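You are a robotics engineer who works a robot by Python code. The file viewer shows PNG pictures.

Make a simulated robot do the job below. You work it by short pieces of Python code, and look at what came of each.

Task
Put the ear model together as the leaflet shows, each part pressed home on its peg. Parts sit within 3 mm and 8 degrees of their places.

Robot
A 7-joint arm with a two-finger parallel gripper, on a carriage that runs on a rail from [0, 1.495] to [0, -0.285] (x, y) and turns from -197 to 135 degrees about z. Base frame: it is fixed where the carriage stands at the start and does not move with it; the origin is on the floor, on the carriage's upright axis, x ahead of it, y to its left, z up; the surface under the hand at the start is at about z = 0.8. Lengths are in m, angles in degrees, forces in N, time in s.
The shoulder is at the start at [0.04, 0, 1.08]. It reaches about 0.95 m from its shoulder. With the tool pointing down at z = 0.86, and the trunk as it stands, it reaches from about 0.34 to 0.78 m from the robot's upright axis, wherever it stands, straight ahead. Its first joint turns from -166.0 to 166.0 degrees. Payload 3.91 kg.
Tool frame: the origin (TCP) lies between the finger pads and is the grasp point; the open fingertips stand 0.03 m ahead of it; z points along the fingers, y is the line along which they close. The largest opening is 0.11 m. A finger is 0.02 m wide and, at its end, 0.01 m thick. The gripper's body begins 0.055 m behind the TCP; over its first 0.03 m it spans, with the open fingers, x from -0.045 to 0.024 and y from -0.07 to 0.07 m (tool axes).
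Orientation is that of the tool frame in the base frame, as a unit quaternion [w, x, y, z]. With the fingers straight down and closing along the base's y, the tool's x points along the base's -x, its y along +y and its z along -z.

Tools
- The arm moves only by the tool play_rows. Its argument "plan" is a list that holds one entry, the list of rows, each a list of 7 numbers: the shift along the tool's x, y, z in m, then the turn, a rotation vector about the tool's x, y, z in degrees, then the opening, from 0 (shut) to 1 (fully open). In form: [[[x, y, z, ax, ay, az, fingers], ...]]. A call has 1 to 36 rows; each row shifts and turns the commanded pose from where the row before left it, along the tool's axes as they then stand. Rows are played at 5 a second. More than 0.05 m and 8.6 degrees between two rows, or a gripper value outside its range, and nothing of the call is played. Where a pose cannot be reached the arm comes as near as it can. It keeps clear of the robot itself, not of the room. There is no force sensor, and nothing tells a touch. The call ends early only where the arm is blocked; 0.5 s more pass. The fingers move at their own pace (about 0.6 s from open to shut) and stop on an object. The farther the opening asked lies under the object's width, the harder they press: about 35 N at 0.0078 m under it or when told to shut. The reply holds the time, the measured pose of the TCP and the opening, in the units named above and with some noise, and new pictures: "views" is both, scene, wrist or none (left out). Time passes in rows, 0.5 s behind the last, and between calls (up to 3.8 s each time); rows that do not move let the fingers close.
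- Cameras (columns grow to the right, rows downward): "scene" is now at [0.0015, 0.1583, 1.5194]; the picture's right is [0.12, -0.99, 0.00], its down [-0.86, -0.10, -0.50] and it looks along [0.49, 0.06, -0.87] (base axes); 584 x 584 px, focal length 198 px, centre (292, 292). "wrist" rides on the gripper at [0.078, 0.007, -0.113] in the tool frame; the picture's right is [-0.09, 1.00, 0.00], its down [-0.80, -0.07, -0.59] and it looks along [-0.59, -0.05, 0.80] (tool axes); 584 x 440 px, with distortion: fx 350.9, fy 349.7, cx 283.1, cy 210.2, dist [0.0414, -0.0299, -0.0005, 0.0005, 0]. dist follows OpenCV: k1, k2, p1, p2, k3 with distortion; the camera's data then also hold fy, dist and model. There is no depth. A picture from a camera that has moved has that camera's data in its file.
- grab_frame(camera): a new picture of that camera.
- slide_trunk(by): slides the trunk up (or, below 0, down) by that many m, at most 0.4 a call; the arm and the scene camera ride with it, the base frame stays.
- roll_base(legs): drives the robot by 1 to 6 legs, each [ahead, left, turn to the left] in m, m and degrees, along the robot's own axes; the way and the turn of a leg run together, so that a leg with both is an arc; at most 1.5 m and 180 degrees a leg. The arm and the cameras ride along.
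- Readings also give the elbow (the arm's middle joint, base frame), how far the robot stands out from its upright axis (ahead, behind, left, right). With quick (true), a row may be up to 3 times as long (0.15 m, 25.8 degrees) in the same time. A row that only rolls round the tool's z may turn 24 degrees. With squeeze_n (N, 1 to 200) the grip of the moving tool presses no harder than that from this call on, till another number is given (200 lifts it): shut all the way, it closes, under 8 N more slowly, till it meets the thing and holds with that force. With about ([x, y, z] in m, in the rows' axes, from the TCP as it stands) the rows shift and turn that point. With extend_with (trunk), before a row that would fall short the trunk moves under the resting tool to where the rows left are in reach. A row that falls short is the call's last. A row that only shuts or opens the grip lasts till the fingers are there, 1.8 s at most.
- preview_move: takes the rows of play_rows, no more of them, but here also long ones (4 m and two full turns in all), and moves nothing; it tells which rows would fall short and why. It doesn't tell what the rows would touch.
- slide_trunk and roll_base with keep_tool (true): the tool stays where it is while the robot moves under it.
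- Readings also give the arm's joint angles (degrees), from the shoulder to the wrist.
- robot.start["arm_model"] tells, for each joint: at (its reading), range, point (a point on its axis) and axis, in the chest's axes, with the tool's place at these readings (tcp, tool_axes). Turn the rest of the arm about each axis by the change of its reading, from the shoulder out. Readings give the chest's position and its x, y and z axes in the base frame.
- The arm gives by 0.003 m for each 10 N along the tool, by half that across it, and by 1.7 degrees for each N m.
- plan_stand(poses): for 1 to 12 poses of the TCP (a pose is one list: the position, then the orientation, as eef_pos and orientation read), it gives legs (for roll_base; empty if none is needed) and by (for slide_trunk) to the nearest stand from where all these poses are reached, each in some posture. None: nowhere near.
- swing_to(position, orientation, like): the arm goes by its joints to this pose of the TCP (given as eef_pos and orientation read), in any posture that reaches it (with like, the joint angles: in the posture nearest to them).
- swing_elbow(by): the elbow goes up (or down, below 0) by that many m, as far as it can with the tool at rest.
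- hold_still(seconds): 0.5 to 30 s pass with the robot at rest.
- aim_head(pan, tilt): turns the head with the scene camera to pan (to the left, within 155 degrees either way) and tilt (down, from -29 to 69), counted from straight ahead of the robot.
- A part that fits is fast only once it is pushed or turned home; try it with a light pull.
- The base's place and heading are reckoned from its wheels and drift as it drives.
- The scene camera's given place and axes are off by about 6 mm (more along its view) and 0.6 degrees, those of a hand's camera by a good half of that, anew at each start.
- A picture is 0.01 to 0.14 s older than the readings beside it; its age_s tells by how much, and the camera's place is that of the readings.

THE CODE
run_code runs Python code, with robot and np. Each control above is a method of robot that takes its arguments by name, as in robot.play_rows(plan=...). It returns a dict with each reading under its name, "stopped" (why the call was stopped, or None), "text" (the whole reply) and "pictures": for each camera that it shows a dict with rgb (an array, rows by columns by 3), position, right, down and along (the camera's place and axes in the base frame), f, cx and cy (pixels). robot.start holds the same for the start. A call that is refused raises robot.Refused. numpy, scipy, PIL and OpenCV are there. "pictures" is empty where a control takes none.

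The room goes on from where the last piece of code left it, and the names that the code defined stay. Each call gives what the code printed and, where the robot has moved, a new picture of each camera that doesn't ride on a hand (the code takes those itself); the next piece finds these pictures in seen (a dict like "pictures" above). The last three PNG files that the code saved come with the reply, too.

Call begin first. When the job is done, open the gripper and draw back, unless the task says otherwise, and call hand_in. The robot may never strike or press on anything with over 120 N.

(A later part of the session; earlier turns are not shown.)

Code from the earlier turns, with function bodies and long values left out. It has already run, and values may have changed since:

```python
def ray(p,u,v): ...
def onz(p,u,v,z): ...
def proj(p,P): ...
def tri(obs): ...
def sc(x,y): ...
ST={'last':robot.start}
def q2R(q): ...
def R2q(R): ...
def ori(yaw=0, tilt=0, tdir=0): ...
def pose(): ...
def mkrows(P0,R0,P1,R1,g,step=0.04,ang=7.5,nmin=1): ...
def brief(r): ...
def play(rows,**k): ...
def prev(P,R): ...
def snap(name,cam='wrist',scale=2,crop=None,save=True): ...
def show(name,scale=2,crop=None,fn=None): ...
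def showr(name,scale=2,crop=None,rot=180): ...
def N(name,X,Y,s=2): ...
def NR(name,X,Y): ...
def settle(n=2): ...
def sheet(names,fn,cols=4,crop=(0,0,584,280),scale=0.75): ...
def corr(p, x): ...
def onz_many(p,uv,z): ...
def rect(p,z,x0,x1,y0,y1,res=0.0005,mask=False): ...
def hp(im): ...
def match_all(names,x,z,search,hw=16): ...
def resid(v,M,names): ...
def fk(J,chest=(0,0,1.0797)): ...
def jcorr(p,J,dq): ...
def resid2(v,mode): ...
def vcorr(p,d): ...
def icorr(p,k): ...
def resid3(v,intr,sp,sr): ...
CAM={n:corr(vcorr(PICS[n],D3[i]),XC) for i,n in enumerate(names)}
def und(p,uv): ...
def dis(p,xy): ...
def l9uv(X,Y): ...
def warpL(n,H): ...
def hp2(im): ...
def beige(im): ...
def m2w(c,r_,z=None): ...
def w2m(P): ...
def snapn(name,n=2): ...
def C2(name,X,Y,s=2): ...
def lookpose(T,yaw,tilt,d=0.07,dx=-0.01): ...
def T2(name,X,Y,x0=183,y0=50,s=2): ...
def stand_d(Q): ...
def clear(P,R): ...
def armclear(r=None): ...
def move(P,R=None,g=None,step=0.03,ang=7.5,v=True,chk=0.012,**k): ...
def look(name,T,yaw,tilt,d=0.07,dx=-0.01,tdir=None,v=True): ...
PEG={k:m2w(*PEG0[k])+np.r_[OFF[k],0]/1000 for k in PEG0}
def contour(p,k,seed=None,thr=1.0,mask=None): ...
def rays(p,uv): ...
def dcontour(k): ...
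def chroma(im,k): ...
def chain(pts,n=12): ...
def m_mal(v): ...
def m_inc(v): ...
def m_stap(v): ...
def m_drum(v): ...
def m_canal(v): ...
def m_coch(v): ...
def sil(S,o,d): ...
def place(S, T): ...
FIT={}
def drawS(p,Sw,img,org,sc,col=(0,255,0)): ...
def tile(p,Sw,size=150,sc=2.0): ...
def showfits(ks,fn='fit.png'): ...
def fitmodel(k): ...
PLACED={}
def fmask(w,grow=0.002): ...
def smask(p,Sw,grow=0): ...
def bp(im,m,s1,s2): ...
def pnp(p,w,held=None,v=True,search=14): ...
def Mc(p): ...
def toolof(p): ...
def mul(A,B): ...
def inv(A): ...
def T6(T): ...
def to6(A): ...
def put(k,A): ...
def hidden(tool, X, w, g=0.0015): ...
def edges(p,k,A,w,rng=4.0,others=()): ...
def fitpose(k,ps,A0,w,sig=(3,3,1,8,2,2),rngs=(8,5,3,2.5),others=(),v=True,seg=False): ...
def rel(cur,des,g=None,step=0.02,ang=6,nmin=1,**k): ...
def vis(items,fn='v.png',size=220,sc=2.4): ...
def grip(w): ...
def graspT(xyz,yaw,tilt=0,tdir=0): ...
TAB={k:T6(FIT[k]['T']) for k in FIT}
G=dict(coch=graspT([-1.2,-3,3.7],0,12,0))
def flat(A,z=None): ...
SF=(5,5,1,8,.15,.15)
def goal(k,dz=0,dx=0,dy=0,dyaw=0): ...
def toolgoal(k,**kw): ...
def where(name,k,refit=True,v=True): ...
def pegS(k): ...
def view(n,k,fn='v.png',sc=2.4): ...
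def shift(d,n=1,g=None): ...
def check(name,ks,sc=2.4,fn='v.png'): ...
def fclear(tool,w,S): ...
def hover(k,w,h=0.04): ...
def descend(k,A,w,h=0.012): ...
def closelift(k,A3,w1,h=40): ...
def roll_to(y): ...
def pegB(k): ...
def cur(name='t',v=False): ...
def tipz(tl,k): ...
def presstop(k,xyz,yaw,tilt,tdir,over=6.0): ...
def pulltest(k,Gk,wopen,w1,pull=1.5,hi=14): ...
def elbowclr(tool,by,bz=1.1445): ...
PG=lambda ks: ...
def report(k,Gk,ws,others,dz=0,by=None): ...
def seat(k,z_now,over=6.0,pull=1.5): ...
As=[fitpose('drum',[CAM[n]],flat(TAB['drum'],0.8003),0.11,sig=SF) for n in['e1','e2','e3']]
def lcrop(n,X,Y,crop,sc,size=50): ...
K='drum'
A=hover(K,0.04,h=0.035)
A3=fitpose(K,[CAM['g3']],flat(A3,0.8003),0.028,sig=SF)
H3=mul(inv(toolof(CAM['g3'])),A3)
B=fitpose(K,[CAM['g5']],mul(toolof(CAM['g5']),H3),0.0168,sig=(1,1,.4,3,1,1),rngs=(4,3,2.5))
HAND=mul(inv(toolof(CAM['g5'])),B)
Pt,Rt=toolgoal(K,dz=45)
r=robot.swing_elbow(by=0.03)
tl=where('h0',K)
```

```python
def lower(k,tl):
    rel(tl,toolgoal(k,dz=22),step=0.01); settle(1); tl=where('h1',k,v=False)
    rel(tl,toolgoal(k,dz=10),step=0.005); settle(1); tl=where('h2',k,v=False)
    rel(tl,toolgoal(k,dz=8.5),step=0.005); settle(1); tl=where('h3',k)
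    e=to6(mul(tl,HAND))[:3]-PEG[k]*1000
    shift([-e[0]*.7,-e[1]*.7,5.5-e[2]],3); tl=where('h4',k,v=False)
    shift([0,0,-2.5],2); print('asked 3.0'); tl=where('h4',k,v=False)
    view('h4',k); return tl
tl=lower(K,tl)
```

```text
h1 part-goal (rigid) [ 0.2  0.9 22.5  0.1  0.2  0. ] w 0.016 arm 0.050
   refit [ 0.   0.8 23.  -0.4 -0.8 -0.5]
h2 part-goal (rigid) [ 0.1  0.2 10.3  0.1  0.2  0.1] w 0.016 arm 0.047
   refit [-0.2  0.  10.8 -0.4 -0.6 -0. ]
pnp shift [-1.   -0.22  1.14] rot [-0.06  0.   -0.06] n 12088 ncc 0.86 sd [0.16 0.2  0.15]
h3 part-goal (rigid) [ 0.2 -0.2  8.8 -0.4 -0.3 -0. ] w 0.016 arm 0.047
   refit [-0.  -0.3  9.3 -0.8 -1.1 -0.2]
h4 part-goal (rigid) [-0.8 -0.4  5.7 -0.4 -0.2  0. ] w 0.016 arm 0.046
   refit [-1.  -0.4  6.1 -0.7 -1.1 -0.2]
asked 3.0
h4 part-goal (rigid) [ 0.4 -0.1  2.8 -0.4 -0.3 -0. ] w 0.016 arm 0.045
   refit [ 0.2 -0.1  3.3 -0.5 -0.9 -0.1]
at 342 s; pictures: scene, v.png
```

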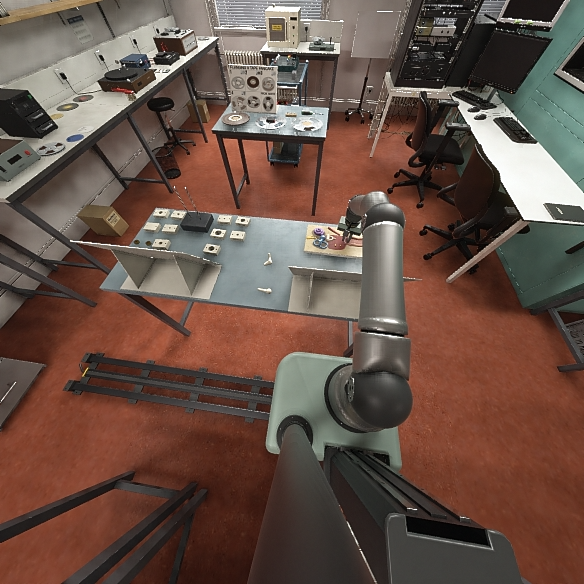

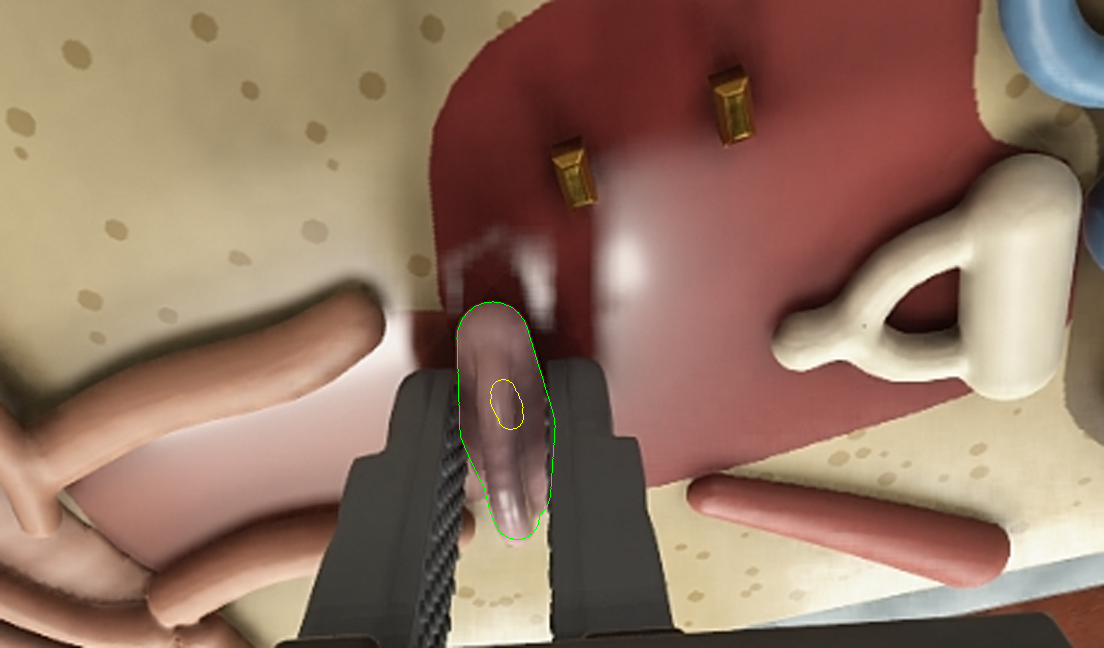

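```python
seat(K,3.0,over=6.5)
```

```text
h5 part-goal (rigid) [ 0.4 -0.2  2.  -0.4 -0.3 -0.2] w 0.016 arm 0.044
   refit [ 0.2 -0.1  2.3 -0.3 -0.7 -0.1]
h5 part-goal (rigid) [ 0.5 -0.2 -0.6 -0.4 -0.3  0. ] w 0.016 arm 0.044
   refit [ 0.4 -0.2 -0.2 -0.4 -0.8 -0.1]
h5 part-goal (rigid) [ 0.5 -0.2 -1.9 -0.4 -0.4 -0.2] w 0.016 arm 0.043
   refit [ 0.2 -0.3 -1.4 -0.9 -1.1 -0.2]
h6 part-goal (rigid) [ 0.4 -0.2 -1.8 -0.4 -0.3 -0.2] w 0.016 arm 0.044
   refit [ 0.2 -0.3 -1.7 -0.8 -0.7  0.3]
pull 1.5
h6 part-goal (rigid) [ 0.5 -0.3 -0.9 -0.4 -0.2  0. ] w 0.016 arm 0.044
   refit [ 0.2 -0.3 -0.6 -0.4 -0.8  0.2]
at 350 s; pictures: scene, v.png
```

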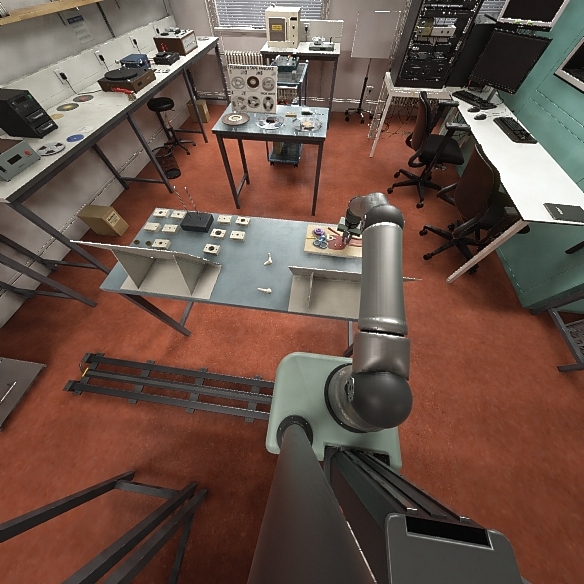

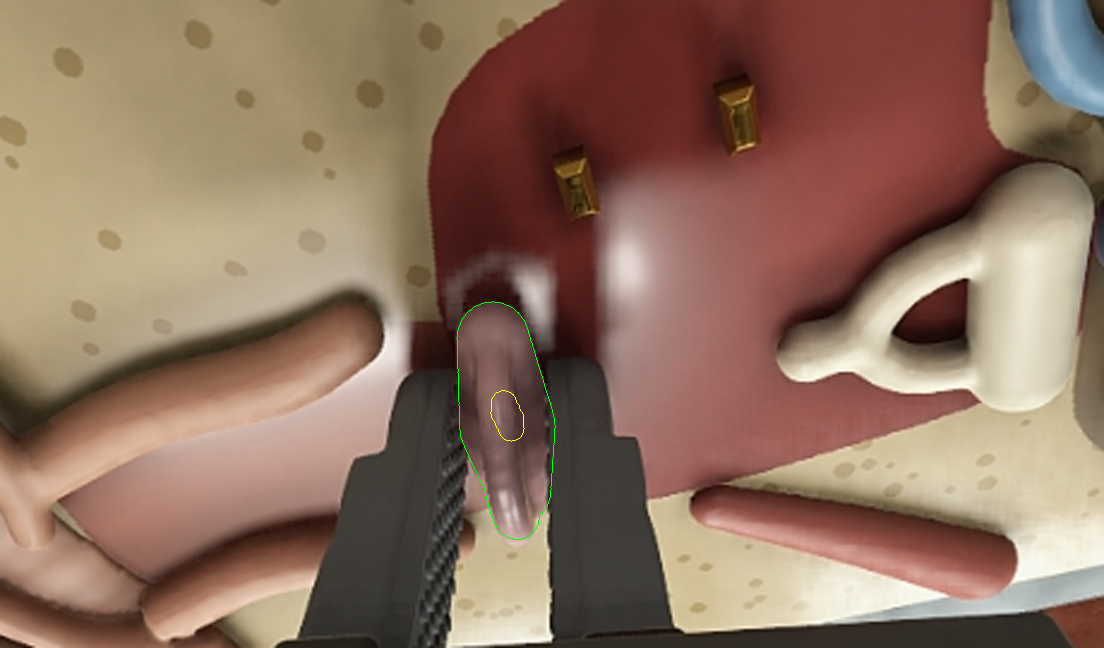

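```python
def repress(k,over,pull=1.5):
    tl=where('h5',k,v=False)
    shift([0,0,-over],5); settle(3); tl=where('h5',k,v=False)
    shift([0,0,over+0.5],4); tl=where('h6',k,v=False)
    shift([0,0,pull],2); settle(1); print('pull',pull); tl=where('h6',k,v=False)
    shift([0,0,-pull-0.5],2); view('h6',k)
repress(K,7.5)
```

```text
h5 part-goal (rigid) [ 0.5 -0.3 -1.9 -0.4 -0.3  0. ] w 0.016 arm 0.043
   refit [ 0.3 -0.2 -1.5 -0.4 -0.7  0.3]
h5 part-goal (rigid) [ 0.6 -0.3 -2.  -0.5 -0.5  0. ] w 0.016 arm 0.041
   refit [ 0.3 -0.2 -1.5 -0.6 -1.1 -0.1]
h6 part-goal (rigid) [ 0.5 -0.3 -1.9 -0.4 -0.3  0. ] w 0.016 arm 0.042
   refit [ 0.4 -0.1 -1.4 -0.2 -0.8 -0.2]
pull 1.5
h6 part-goal (rigid) [ 0.5 -0.2 -0.8 -0.5 -0.3  0. ] w 0.016 arm 0.043
   refit [ 0.2 -0.2 -0.4 -0.2 -0.8  0.1]
at 355 s; pictures: scene, v.png
```

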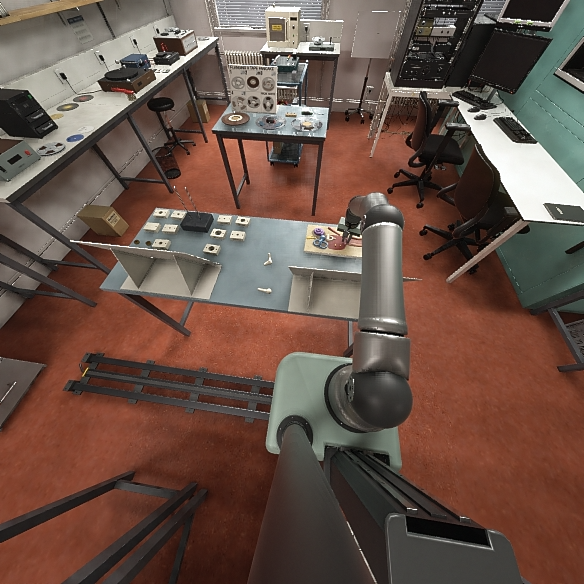

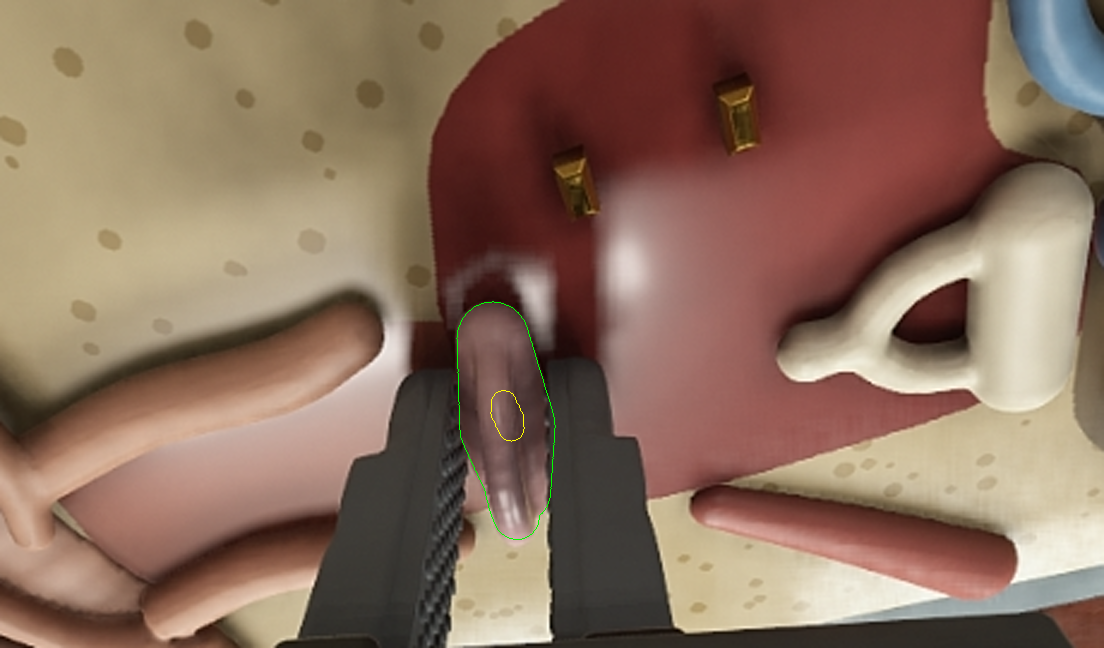

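```python
shift([0,0,1.0]); grip(0.025); shift([0,0,36],4); PLACED[K]=np.r_[PEG[K]*1000,0,0,0]
snapn('h7'); check('h7',['drum'],fn='v0.png')
grip(0); presstop(K,(0.8,0,26.5),-13,5,-13,7.0)
pulltest(K,graspT([-1.5,0.4,4.5],-13,8,-13),0.025,0.019,hi=22)
shift([0,0,15],2); snapn('h7'); check('h7',['drum'])
```

```text
grip 0.0251
pnp shift [ 0.42 -0.04  0.16] rot [0.04 0.   0.  ] n 12685 ncc 0.94 sd [0.21 0.23 0.17]
drum off goal [-0.3 -0.  -0.7 -0.9 -0.2  0.2]
grip 0.0
above [ 0.   0.2 29.8]
touch [ 1.3  0.3 28.4]
pressed [ 1.4  0.3 28.1] cmd z 19.5
grip 0.0251
grip 0.0191
grip 0.0163
pull 1.5 mm: from [-1.5  0.6  4.8] to [-1.5  0.6  4.8]
grip 0.0253
pnp shift [0.03 0.64 0.65] rot [-0.05 -0.11 -0.  ] n 12300 ncc 0.96 sd [0.24 0.26 0.19]
drum off goal [-0.4  0.2 -0.2 -0.8 -0.2  0.3]
at 378 s; pictures: scene, v0.png, v.png
```

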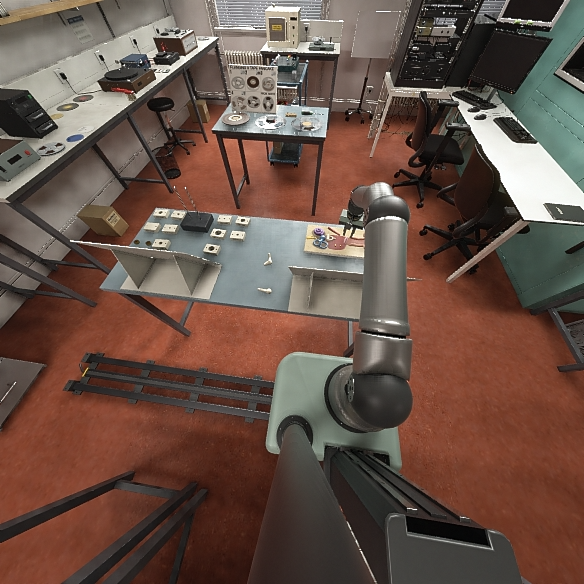

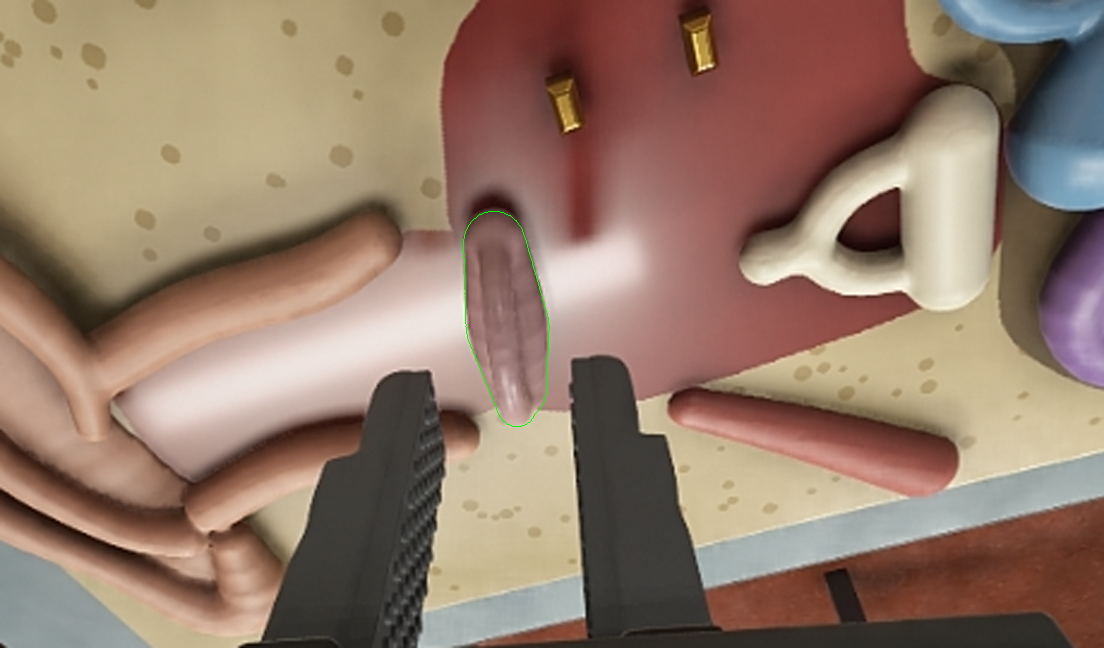

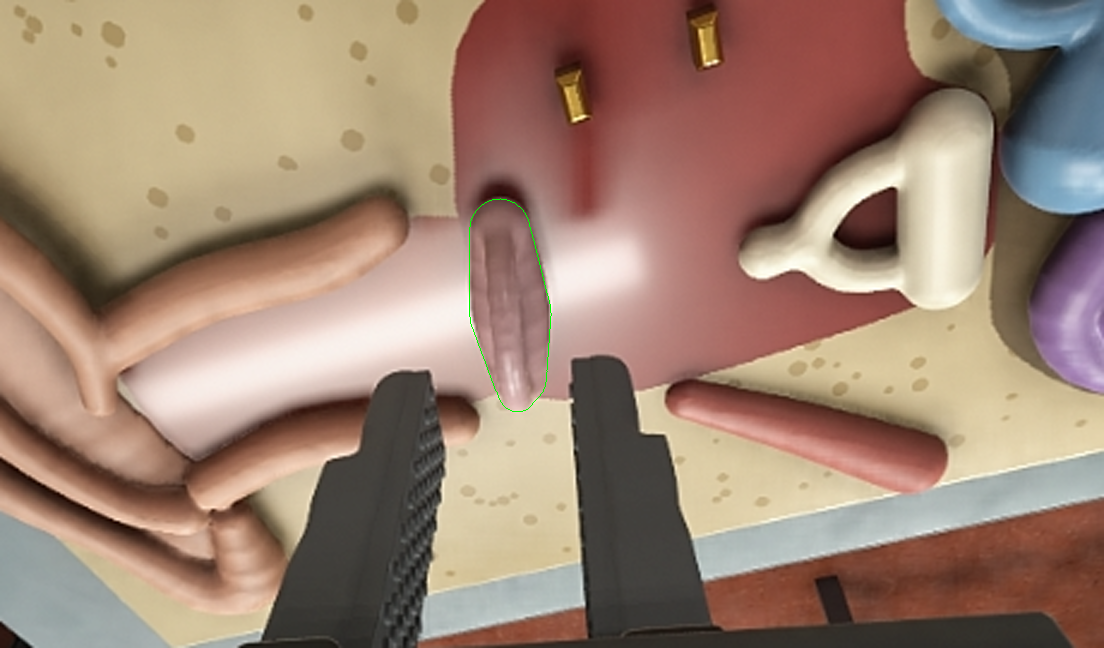

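```python
K='inc'
def width(k,Gk):
    Q=Gk[1].inv().apply(FIT[k]['S'][:,:3]-Gk[0]*1000); r=FIT[k]['S'][:,3]
    ex=np.maximum(np.maximum(-8.5-Q[:,0],Q[:,0]-10.3),0)**2+np.maximum(Q[:,2]-27,0)**2; ok=ex<r*r; rr=np.sqrt(r[ok]**2-ex[ok]); lo=Q[ok,1]-rr;hi=Q[ok,1]+rr
    return lo.min().round(1),hi.max().round(1),Q[ok][lo.argmin()].round(1),Q[ok][hi.argmax()].round(1)
for x,y,yaw,tilt,z in[(22,.8,2,6,2.8),(24,.8,2,6,2.8),(23,.8,8,6,2.8),(23,.8,-5,6,2.8)]:
    Gk=graspT([x,y,z],yaw,tilt,yaw); w=width(K,Gk); print(x,yaw,w); report(K,Gk,[w[1]-w[0],w[1]-w[0]+5],['canal','stap','drum'])
print('hammer')
for x,yaw,z in[(22,-11,2.8),(24,-11,2.8),(22,-11,5.5),(21,-20,2.8),(21,0,2.8)]:
    Gk=graspT([x,-x*0.205,z],yaw,6,yaw); w=width('mal',Gk); print(x,yaw,z,w); report('mal',Gk,[w[1]-w[0],w[1]-w[0]+4],['inc','stap','drum'])
Gk=graspT([24,-4.9,2.5],-101,0,0); w=width('mal',Gk); print('lengthwise',w); report('mal',Gk,[w[1]-w[0],w[1]-w[0]+4],['inc','stap','drum'])
```

```text
22 2 (np.float64(-7.6), np.float64(7.8), array([11.9,  0.1, 23.8]), array([11.9,  0.1, 23.8]))
  w 15.399999999999999 self [ 0.1 -0.2] fix [39.8 52.5] pegs [ 8.2 31.7] ('canal', [46.9, 16.2]) ('stap', [13.2, 1.9]) ('drum', [18.2, 49.7])
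  w 20.4 self [2.6 2.3] fix [37.3 53.8] pegs [ 6.7 34.1] ('canal', [49.4, 14.3]) ('stap', [14.6, 1.3]) ('drum', [15.9, 52.2])
  elbow (0.048, np.float64(0.682))
24 2 (np.float64(-7.2), np.float64(7.5), array([11.8,  0.1, 24.2]), array([11.8,  0.1, 24.2]))
  w 14.7 self [ 0.1 -0.2] fix [40.  50.5] pegs [ 9.9 31.7] ('canal', [47.0, 17.1]) ('stap', [11.3, 0.4]) ('drum', [18.3, 49.3])
  w 19.7 self [2.6 2.3] fix [37.6 51.8] pegs [ 8.7 34.2] ('canal', [49.4, 15.1]) ('stap', [12.9, -0.5]) ('drum', [16.1, 51.8])
  elbow (0.047, np.float64(0.684))
23 8 (np.float64(-6.2), np.float64(9.0), array([10.7,  1.3, 24.3]), array([12.8,  1.5, 23.7]))
  w 15.2 self [ 1.4 -1.4] fix [38.7 52.7] pegs [10.  30.4] ('canal', [48.2, 17.2]) ('stap', [11.1, 2.6]) ('drum', [17.5, 49.1])
  w 20.2 self [3.9 1. ] fix [36.3 54.2] pegs [ 9.4 32.8] ('canal', [50.7, 15.1]) ('stap', [12.4, 2.4]) ('drum', [15.3, 51.6])
  elbow (0.048, np.float64(0.683))
23 -5 (np.float64(-8.9), np.float64(6.3), array([12.8, -1.5, 23.7]), array([-8.9,  1.2, 25.7]))
  w 15.2 self [-1.3  1.2] fix [40.7 50.2] pegs [ 8.5 33.3] ('canal', [45.5, 16.6]) ('stap', [13.7, -0.0]) ('drum', [18.2, 49.5])
  w 20.2 self [1.1 3.7] fix [38.3 51.2] pegs [ 6.5 35.7] ('canal', [47.9, 14.8]) ('stap', [15.4, -1.6]) ('drum', [15.7, 52.0])
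  elbow (0.048, np.float64(0.683))
hammer
22 -11 2.8 (np.float64(-6.5), np.float64(6.2), array([11.1, -0.1, 23.4]), array([11.1, -0.1, 23.4]))
  w 12.7 self [-0.2  0.1] fix [13.3 41.3] pegs [100.7  69.8] ('inc', [24.3, 4.2]) ('stap', [39.4, 15.0]) ('drum', [-6.5, 16.5])
  w 16.7 self [1.8 1.4] fix [11.6 41.1] pegs [102.7  67.9] ('inc', [26.0, 3.2]) ('stap', [41.3, 13.9]) ('drum', [-7.3, 18.5])
  elbow (0.047, np.float64(0.684))
24 -11 2.8 (np.float64(-6.4), np.float64(6.1), array([10.9, -0.1, 23.5]), array([10.9, -0.1, 23.5]))
  w 12.5 self [-0.1  0.1] fix [13.2 39.3] pegs [100.6  69.9] ('inc', [25.2, 5.0]) ('stap', [39.0, 14.3]) ('drum', [-6.7, 16.1])
  w 16.5 self [1.8 2.1] fix [11.6 39.1] pegs [102.6  67.9] ('inc', [26.9, 4.0]) ('stap', [41.0, 13.1]) ('drum', [-7.6, 18.1])
  elbow (0.046, np.float64(0.686))
22 -11 5.5 (np.float64(-6.5), np.float64(6.2), array([10.3, -0.1, 26.3]), array([10.3, -0.1, 26.3]))
  w 12.7 self [-0.2  0.1] fix [14.8 41.3] pegs [100.7  70.3] ('inc', [24.4, 5.1]) ('stap', [39.4, 16.9]) ('drum', [-6.3, 16.5])
  w 16.7 self [1.8 1.7] fix [13.3 41.1] pegs [102.7  68.3] ('inc', [26.2, 3.3]) ('stap', [41.4, 15.0]) ('drum', [-6.7, 18.4])
  elbow (0.048, np.float64(0.683))
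21 -20 2.8 (np.float64(-9.6), np.float64(6.4), array([20.1, -2.9, 20.1]), array([-8.5,  1.1, 26.3]))
  w 16.0 self [-1.2  1.5] fix [11.8 39.5] pegs [100.8  66.6] ('inc', [23.1, 2.8]) ('stap', [42.7, 13.8]) ('drum', [-6.7, 16.6])
  w 20.0 self [-0.1  3.5] fix [10.3 39. ] pegs [102.8  64.7] ('inc', [24.7, 1.1]) ('stap', [44.7, 12.5]) ('drum', [-6.7, 18.6])
  elbow (0.047, np.float64(0.684))
21 0 2.8 (np.float64(-7.2), np.float64(11.4), array([-9.5, -2. , 26.4]), array([19.8,  4.4, 20.1]))
  w 18.6 self [ 2.  -1.4] fix [10.  44.2] pegs [103.   66.7] ('inc', [29.1, 1.6]) ('stap', [40.3, 15.3]) ('drum', [-7.7, 20.6])
  w 22.6 self [ 4.  -0.4] fix [ 8.4 45.3] pegs [105.   64.7] ('inc', [31.0, 0.9]) ('stap', [42.2, 14.1]) ('drum', [-7.7, 22.6])
  elbow (0.048, np.float64(0.682))
lengthwise (np.float64(-35.9), np.float64(29.5), array([  0.4, -24.1,  21.9]), array([-0.3, 25.3, 25.9]))
  w 65.4 self [-3.2  3.2] fix [38.5 10.4] pegs [87.1 91.5] ('inc', [2.9, 28.4]) ('stap', [48.9, 27.5]) ('drum', [27.5, 2.1])
  w 69.4 self [-1.2  5.2] fix [39.8  9.2] pegs [87.7 92.2] ('inc', [3.4, 29.7]) ('stap', [50.7, 28.7]) ('drum', [29.5, 2.4])
  elbow (0.033, np.float64(0.709))
at 378 s; pictures: none, as the robot has not moved
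```

```python
K='inc'; G[K]=graspT([22.3,1.1,3.2],4,6,4); print(width(K,G[K])); report(K,G[K],[15.3,20],['canal','stap','drum'])
move([0.68,-0.04,0.95],ori(0),g=0.04/0.11)
roll_to(0.32)
A=hover(K,0.04,h=0.035)
A3=descend(K,A,0.024); vis([(CAM['g3'],put(K,A3))],size=200,sc=3.5)
```

```text
(np.float64(-7.4), np.float64(7.9), array([11.2,  0.2, 24.5]), array([12.2,  0.3, 24.2]))
  w 15.3 self [ 0.2 -0.3] fix [39.8 52.7] pegs [ 8.9 31.5] ('canal', [47.0, 16.5]) ('stap', [12.3, 2.0]) ('drum', [18.5, 49.9])
  w 20 self [2.6 2. ] fix [37.5 54. ] pegs [ 7.8 33.8] ('canal', [49.4, 14.6]) ('stap', [13.6, 1.6]) ('drum', [16.4, 52.2])
  elbow (0.048, np.float64(0.682))
t 379.0 err [1.4 1.1 0.6] w 0.0403 J [3.2, 53.8, 4.3, 72.8, -4.2, 53.3, 2.3] clr hand 0.153 arm 0.089 
base [0.0002, 0.3148, 0.2] None arm 0.126
t 382.4 err [-1.9  0.5  1.6] w 0.0403 J [5.9, 47.6, 7.2, 98.2, -8.1, 28.8, -7.6] clr hand 0.099 arm 0.122 
t 383.9 err [-0.3 -1.2 -1.3] w 0.0403 J [5.5, 51.6, 6.6, 96.5, -8.3, 27.1, -7.4] clr hand 0.091 arm 0.113 
inc pose [583.1 314.5 801.1   9.5  -0.   -0. ] d [-1.4 -0.5  0.8 -0.  -0.  -0. ] sd [0.3 0.1 0.5 0.2 0.1 0.1] n 168 mad 0.08
inc pose [583.5 315.8 800.9   9.4   0.    0. ] d [ 0.4  1.3  0.6 -0.1  0.   0. ] sd [0.3 0.1 0.4 0.2 0.1 0.1] n 182 mad 0.07
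tool in part [19.6  0.2 43.4] want [19.4  0.9 31. ] tcp z 0.8453 0.8443
inc pose [584.7 314.5 801.3   9.5   0.    0. ] d [ 1.2 -1.3  1.   0.   0.   0. ] sd [0.3 0.1 0.4 0.2 0.1 0.1] n 185 mad 0.08
tool in part [18.5  1.3 31.8] tcp z 0.8339 0.8331
at 387 s; pictures: scene, v.png
```

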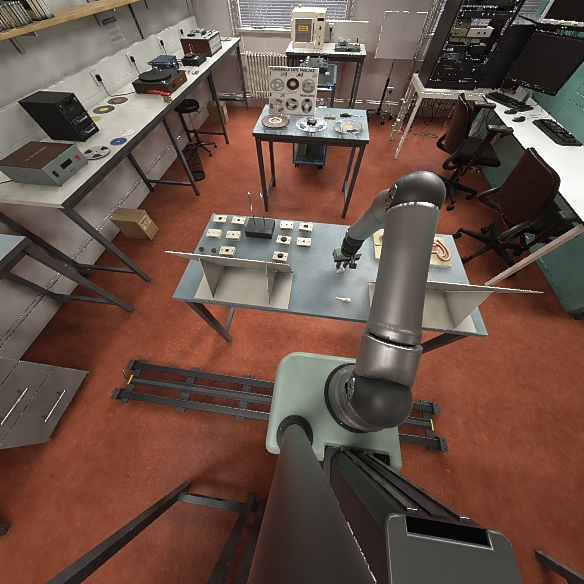

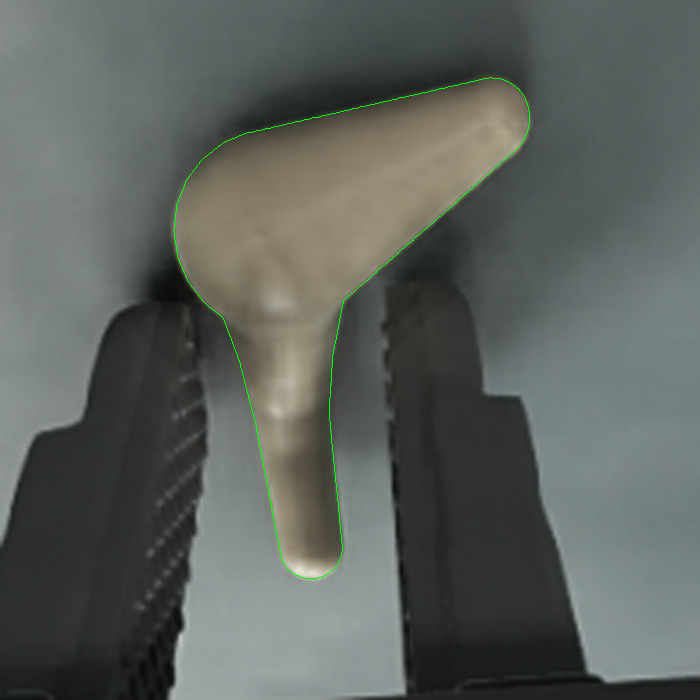

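```python
shift([0.9,0,-1.3],2); snapn('g3'); A3=fitpose(K,[CAM['g3']],flat(A3,0.8003),0.024,sig=SF); print(to6(mul(inv(A3),toolof(CAM['g3'])))[:3].round(1),pose()[0]); H3=mul(inv(toolof(CAM['g3'])),A3)
HAND=closelift(K,A3,0.016); print(to6(inv(HAND))[:3],to6(mul(inv(H3),HAND)).round(1))
```

```text
inc pose [584.8 314.9 800.3   9.5  -0.    0. ] d [ 0.2  0.4  0.   0.1 -0.   0. ] sd [0.3 0.1 0.4 0.2 0.1 0.1] n 187 mad 0.07
[19.7  1.2 30.5] [0.6032 0.3193 0.8319]
grip 0.016
grip 0.0135
inc pose [584.5 314.  801.9   9.3  -0.2  -0. ] d [-1.  -0.2  0.1 -0.3 -0.1  0. ] sd [0.2 0.1 0.4 0.3 0.9 0.6] n 165 mad 0.08
inc pose [582.8 314.8 841.1   9.5  -0.1   0.1] d [-0.1 -0.   0.1  0.3 -0.1  0.1] sd [0.3 0.1 0.4 0.3 0.9 0.6] n 159 mad 0.12
0.0135
[20.7448  1.1633 30.2525] [-1.1 -0.1  0.3  0.  -0.2  0.2]
at 392 s; pictures: scene, v.png
```

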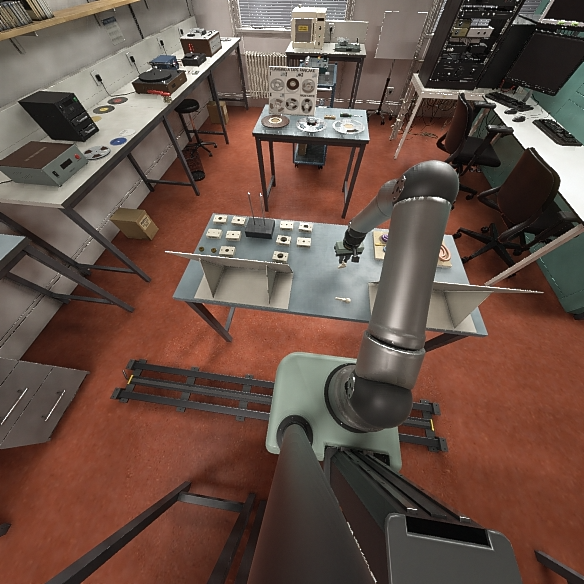

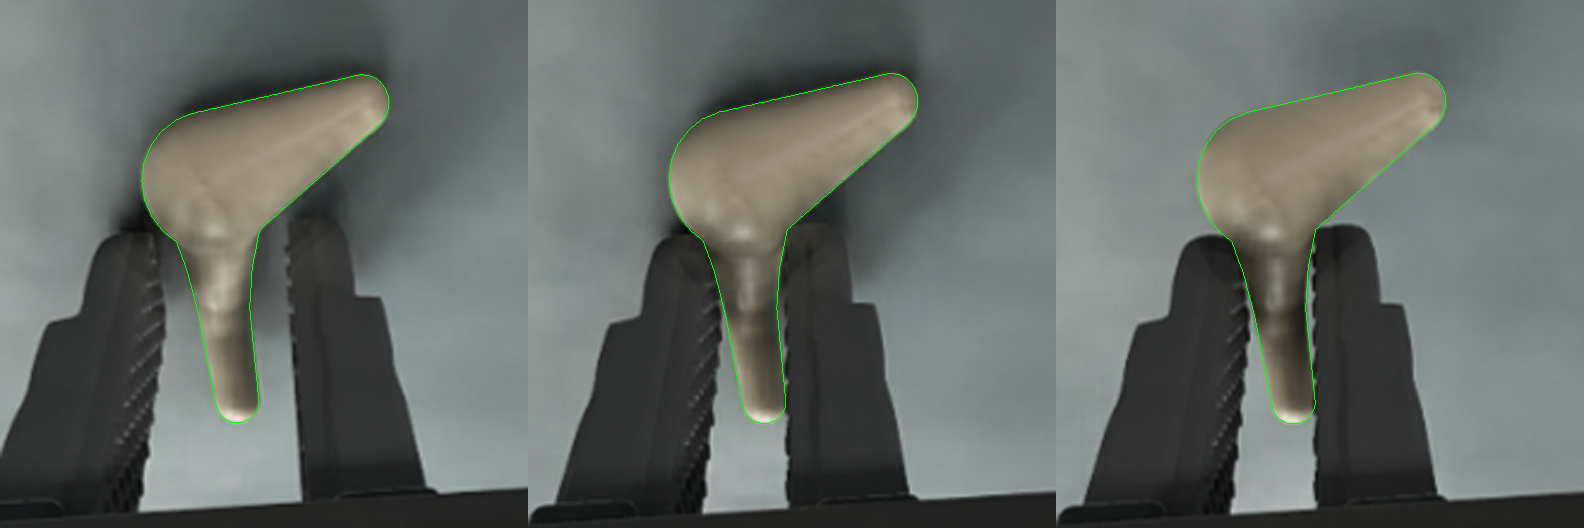

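```python
report(K,inv(HAND),[13.5,18.5],['canal','stap','drum'])
Pt,Rt=toolgoal(K,dz=45); print(Pt)
move([0.68,0.32,0.94],Rt,step=0.02)
roll_to(0.0)
move(Pt,Rt,step=0.02); r=robot.swing_elbow(by=0.03); ST['last']=r
tl=where('h0',K); view('h0',K)
```

```text
w 13.5 self [-0.8 -0.6] fix [40.7 51.1] pegs [10.9 31.3] ('canal', [46.1, 17.0]) ('stap', [10.3, 0.8]) ('drum', [19.0, 49.3])
  w 18.5 self [1.7 1.8] fix [38.2 52.5] pegs [ 9.6 33.7] ('canal', [48.6, 14.9]) ('stap', [11.6, 0.2]) ('drum', [16.7, 51.8])
  elbow (0.048, np.float64(0.682))
[0.7395 0.0023 0.8974]
t 393.3 err [1.1 0.  0.6] w 0.0135 J [3.5, 51.7, 5.1, 79.6, -4.8, 42.3, -1.0] clr hand 0.098 arm 0.128 
base [-0.0, 0.0121, 0.7] None arm 0.095
t 396.7 err [1.4 0.4 1.8] w 0.0135 J [3.8, 64.4, 5.1, 60.6, -4.8, 48.7, -2.6] clr hand 0.135 arm 0.062 
pnp shift [-0.72 -0.33  0.54] rot [-0.03  0.01  0.04] n 20775 ncc 0.94 sd [0.11 0.15 0.1 ]
h0 part-goal (rigid) [ 0.7 -0.6 46.5  0.1 -0.1 -0.1] w 0.0135 arm 0.062
   refit [ 0.3 -0.6 46.9 -0.  -0.5  0.3]
at 397 s; pictures: scene, v.png
```

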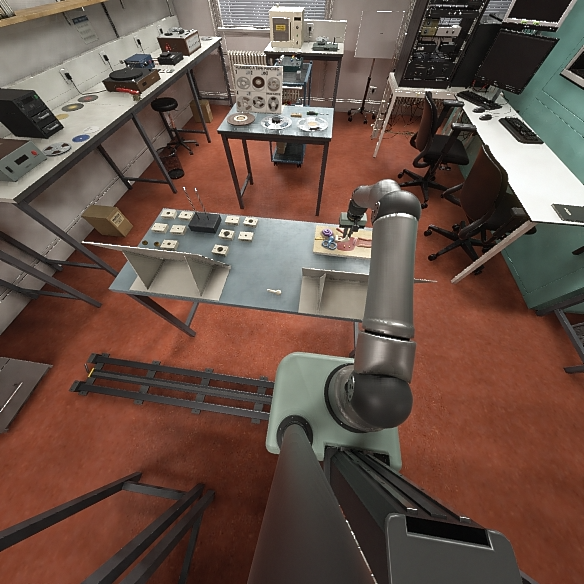

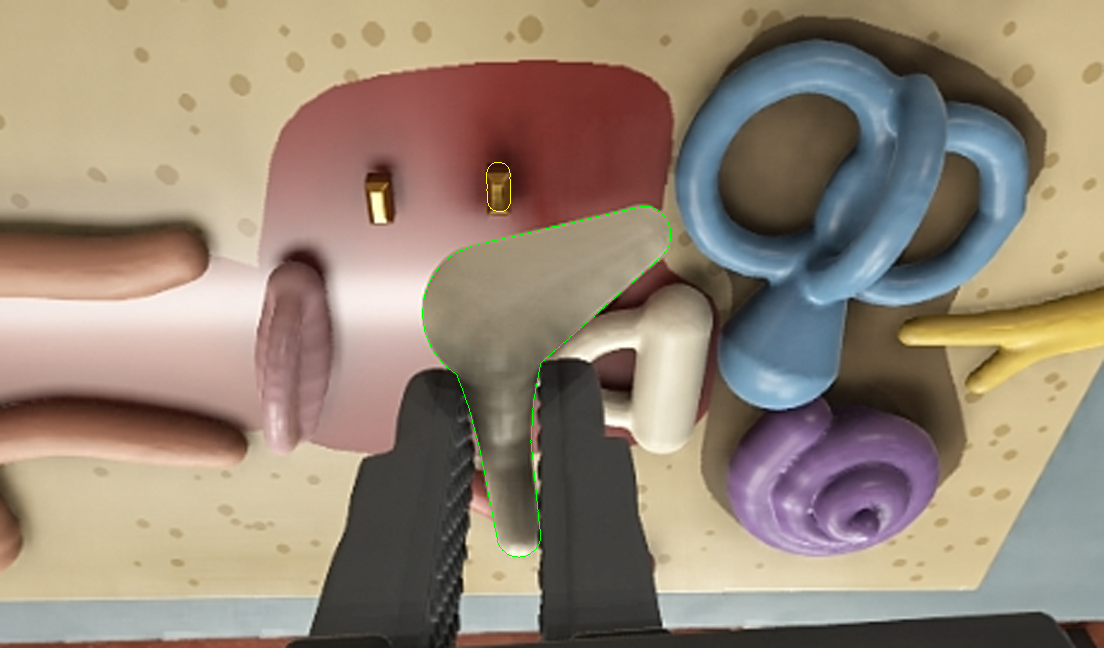

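```python
tl=lower(K,tl)
```

```text
h1 part-goal (rigid) [ 0.4  0.2 21.7  0.1 -0.1 -0.1] w 0.0135 arm 0.055
   refit [ 0.1  0.2 21.9 -0.1 -0.2 -0.2]
h2 part-goal (rigid) [-0.6  0.3  9.4 -0.4 -0.1 -0.1] w 0.0135 arm 0.051
   refit [-0.8  0.4  9.6 -0.5 -0.1 -0. ]
pnp shift [-0.03  0.46  0.81] rot [-0.04 -0.03 -0.03] n 17454 ncc 0.89 sd [0.13 0.15 0.11]
h3 part-goal (rigid) [0.2 0.1 9.  0.1 0.4 0.5] w 0.0135 arm 0.051
   refit [-0.   0.1  9.1  0.1  0.6  0.5]
h4 part-goal (rigid) [0.3 0.1 5.9 0.1 0.4 0.5] w 0.0135 arm 0.049
   refit [0.  0.1 6.2 0.2 0.5 0.5]
asked 3.0
h4 part-goal (rigid) [0.3 0.  4.3 0.1 0.4 0.5] w 0.0135 arm 0.049
   refit [0.1 0.  4.5 0.3 0.7 0.4]
at 403 s; pictures: scene, v.png
```

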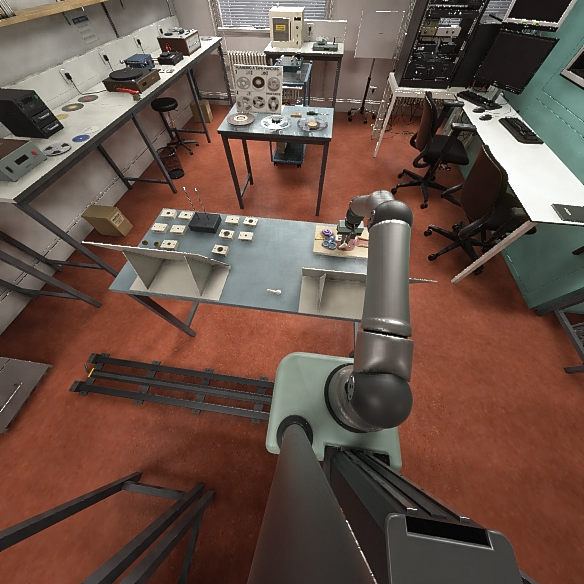

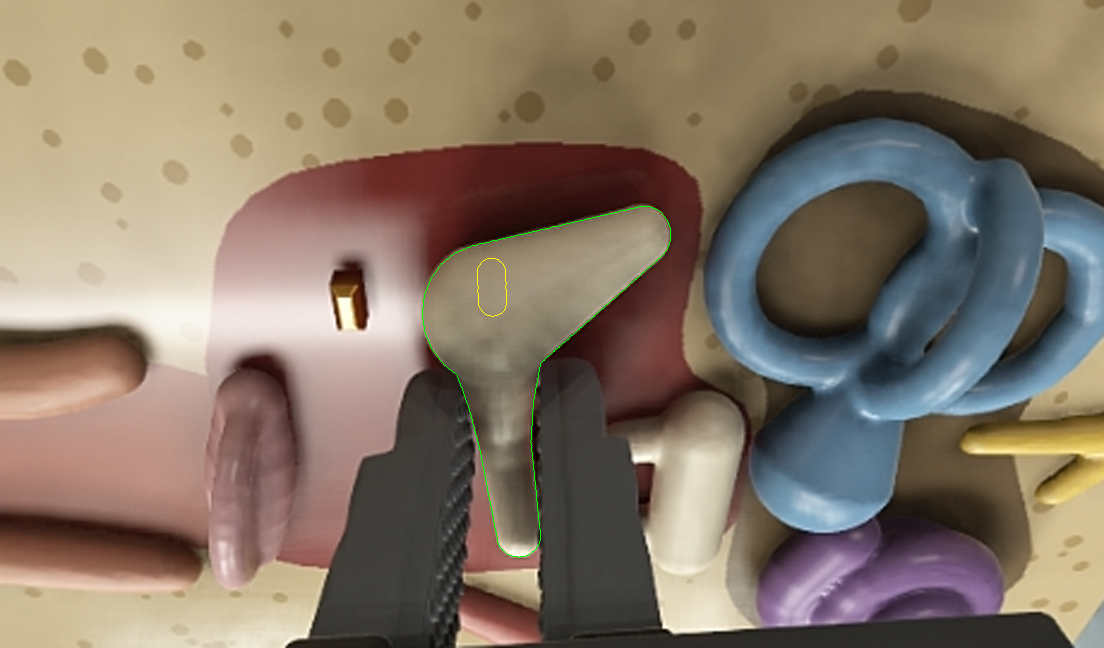

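```python
shift([0,0,-1.5],2); tl=where('h4',K,v=False); view('h4',K)
```

```text
h4 part-goal (rigid) [0.  0.1 2.3 0.1 0.4 0.3] w 0.0131 arm 0.049
   refit [-0.2 -0.   2.5  0.3  0.5  0.3]
at 404 s; pictures: scene, v.png
```

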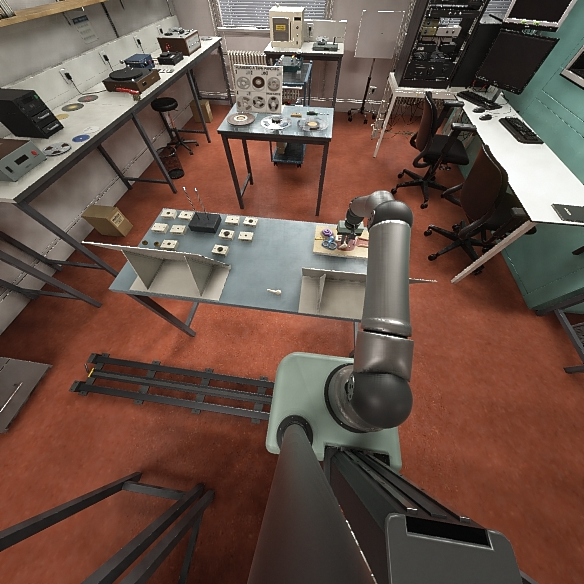

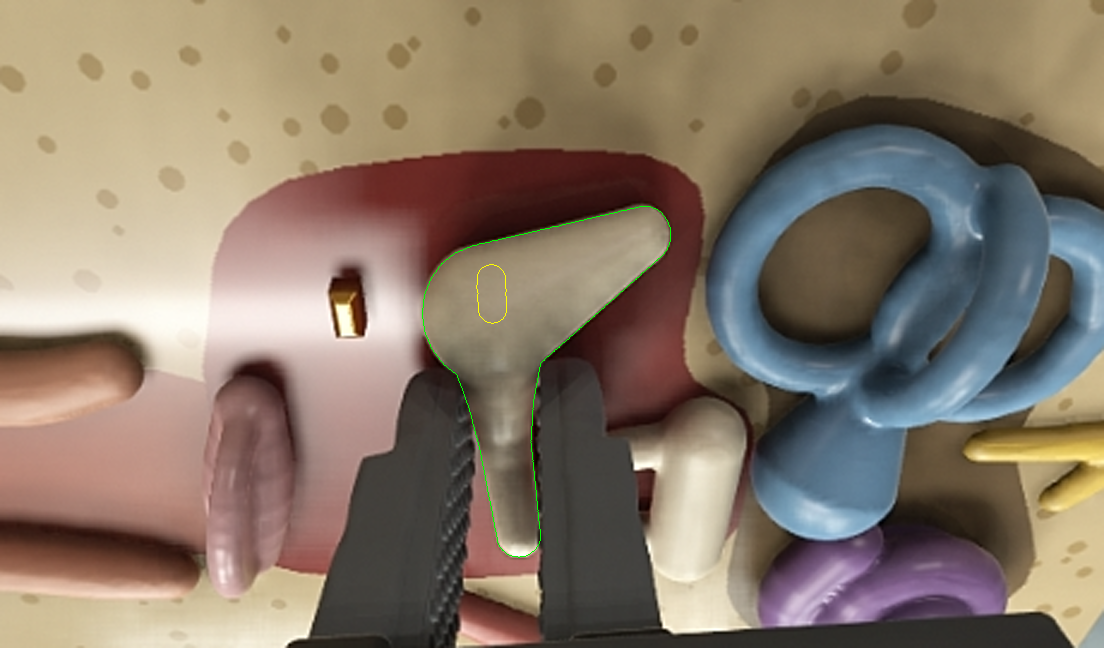

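```python
shift([0,0,-1.0],1); grip(0.019); shift([0,0,32],4); PLACED[K]=np.r_[PEG[K]*1000,0,0,0]
snapn('h7'); check('h7',['inc'],fn='v0.png')
grip(0); presstop(K,(1.2,0,19.0),4,3,4,7.0)
shift([0,0,6],1)
pulltest(K,graspT([22.3,1.1,3.8],4,6,4),0.020,0.016,hi=22)
shift([0,0,15],2); snapn('h7'); check('h7',['inc','stap','drum'])
```

```text
grip 0.0191
pnp shift [ 0.06 -0.12  1.8 ] rot [ 0.01 -0.05  0.02] n 20817 ncc 0.93 sd [0.1  0.14 0.09]
inc off goal [ 0.1 -0.1  0.2  0.8  0.   0.3]
grip 0.0
above [ 1.5 -0.1 23.2]
touch [ 1.4 -0.2 18.8]
pressed [ 1.4 -0.2 18.7] cmd z 12.0
grip 0.0201
grip 0.016
grip 0.0136
pull 1.5 mm: from [23.2  1.4  3.7] to [23.2  1.4  3.7]
grip 0.0205
pnp shift [-0.18  0.63  0.12] rot [-0.1   0.02  0.04] n 21300 ncc 0.93 sd [0.1  0.15 0.09]
inc off goal [ 0.1 -0.2  0.6  0.7 -0.4  0.4]
stap off goal [ 0.1 -0.  -0.8 -0.3 -0.4 -0.1]
drum off goal [-0.2  0.4 -1.  -0.2  0.1  1.4]
at 429 s; pictures: scene, v0.png, v.png
```

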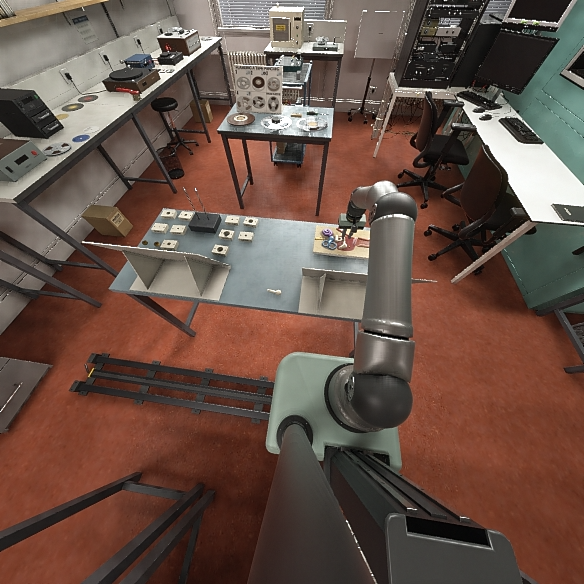

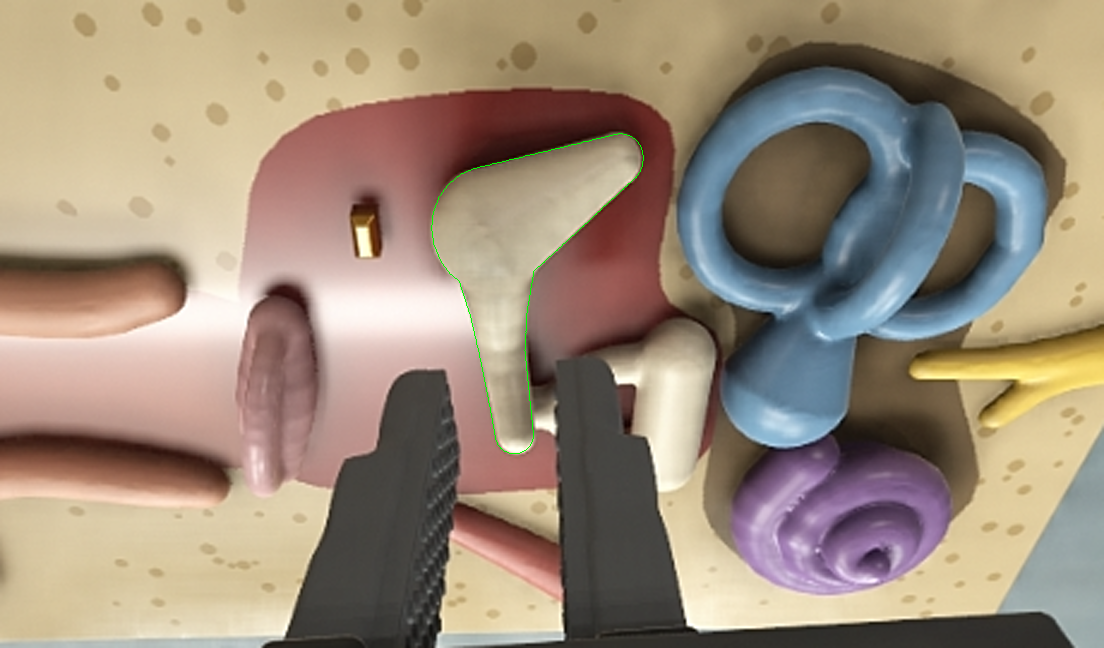

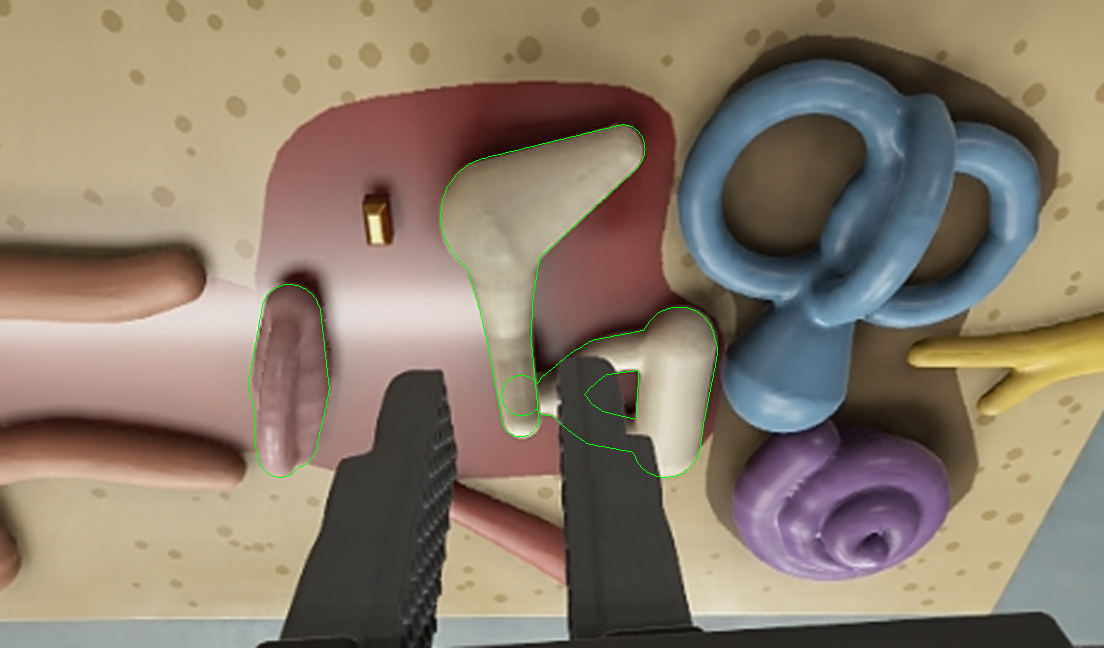

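```python
K='mal'; G[K]=graspT([20.7,-4.2,2.0],-100.5,0,0); print(width(K,G[K])); report(K,G[K],[65.4,70],['inc','stap','drum'])
move([0.68,0.0,0.95],ori(0),g=0.085/0.11)
roll_to(0.35)
move([0.52,0.33,0.95],ori(-8))
A=hover(K,0.085,h=0.035)
```

```text
(np.float64(-32.5), np.float64(32.9), array([  0.5, -20.7,  21.4]), array([-0.6, 28.7, 25.4]))
  w 65.4 self [ 0.2 -0.2] fix [40.6 11.4] pegs [88.4 90. ] ('inc', [4.0, 26.2]) ('stap', [52.1, 25.4]) ('drum', [30.7, 1.8])
  w 70 self [2.5 2.1] fix [42.2 10.8] pegs [89.1 90.7] ('inc', [5.0, 27.5]) ('stap', [53.7, 26.6]) ('drum', [32.9, 2.2])
  elbow (0.035, np.float64(0.706))
t 429.6 err [-0.1 -3.1  0.3] w 0.0854 J [3.4, 53.5, 3.5, 73.4, -3.4, 53.0, 1.3] clr hand 0.153 arm 0.088 
base [-0.0027, 0.354, 0.6] None arm 0.148
t 434.4 err [ 0.8 -0.7  1. ] w 0.0854 J [4.6, 35.1, 1.2, 111.3, -1.4, 33.4, 6.3] clr hand 0.067 arm 0.131 
t 435.5 err [-0.2  0.5  0.7] w 0.0854 J [8.5, 35.0, 1.5, 128.5, -1.8, 16.8, 2.7] clr hand 0.031 arm 0.055 
t 436.4 err [ 0.5  0.5 -0.4] w 0.0854 J [7.4, 40.1, 0.4, 127.5, -2.1, 12.7, 3.3] clr hand 0.030 arm 0.052 
mal pose [421.1 287.8 801.4  93.3   0.    0. ] d [-0.6 -1.5  1.1  0.2  0.   0. ] sd [0.3 0.2 0.6 0.2 0.1 0.1] n 139 mad 0.10
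at 437 s; pictures: scene, v.png
```

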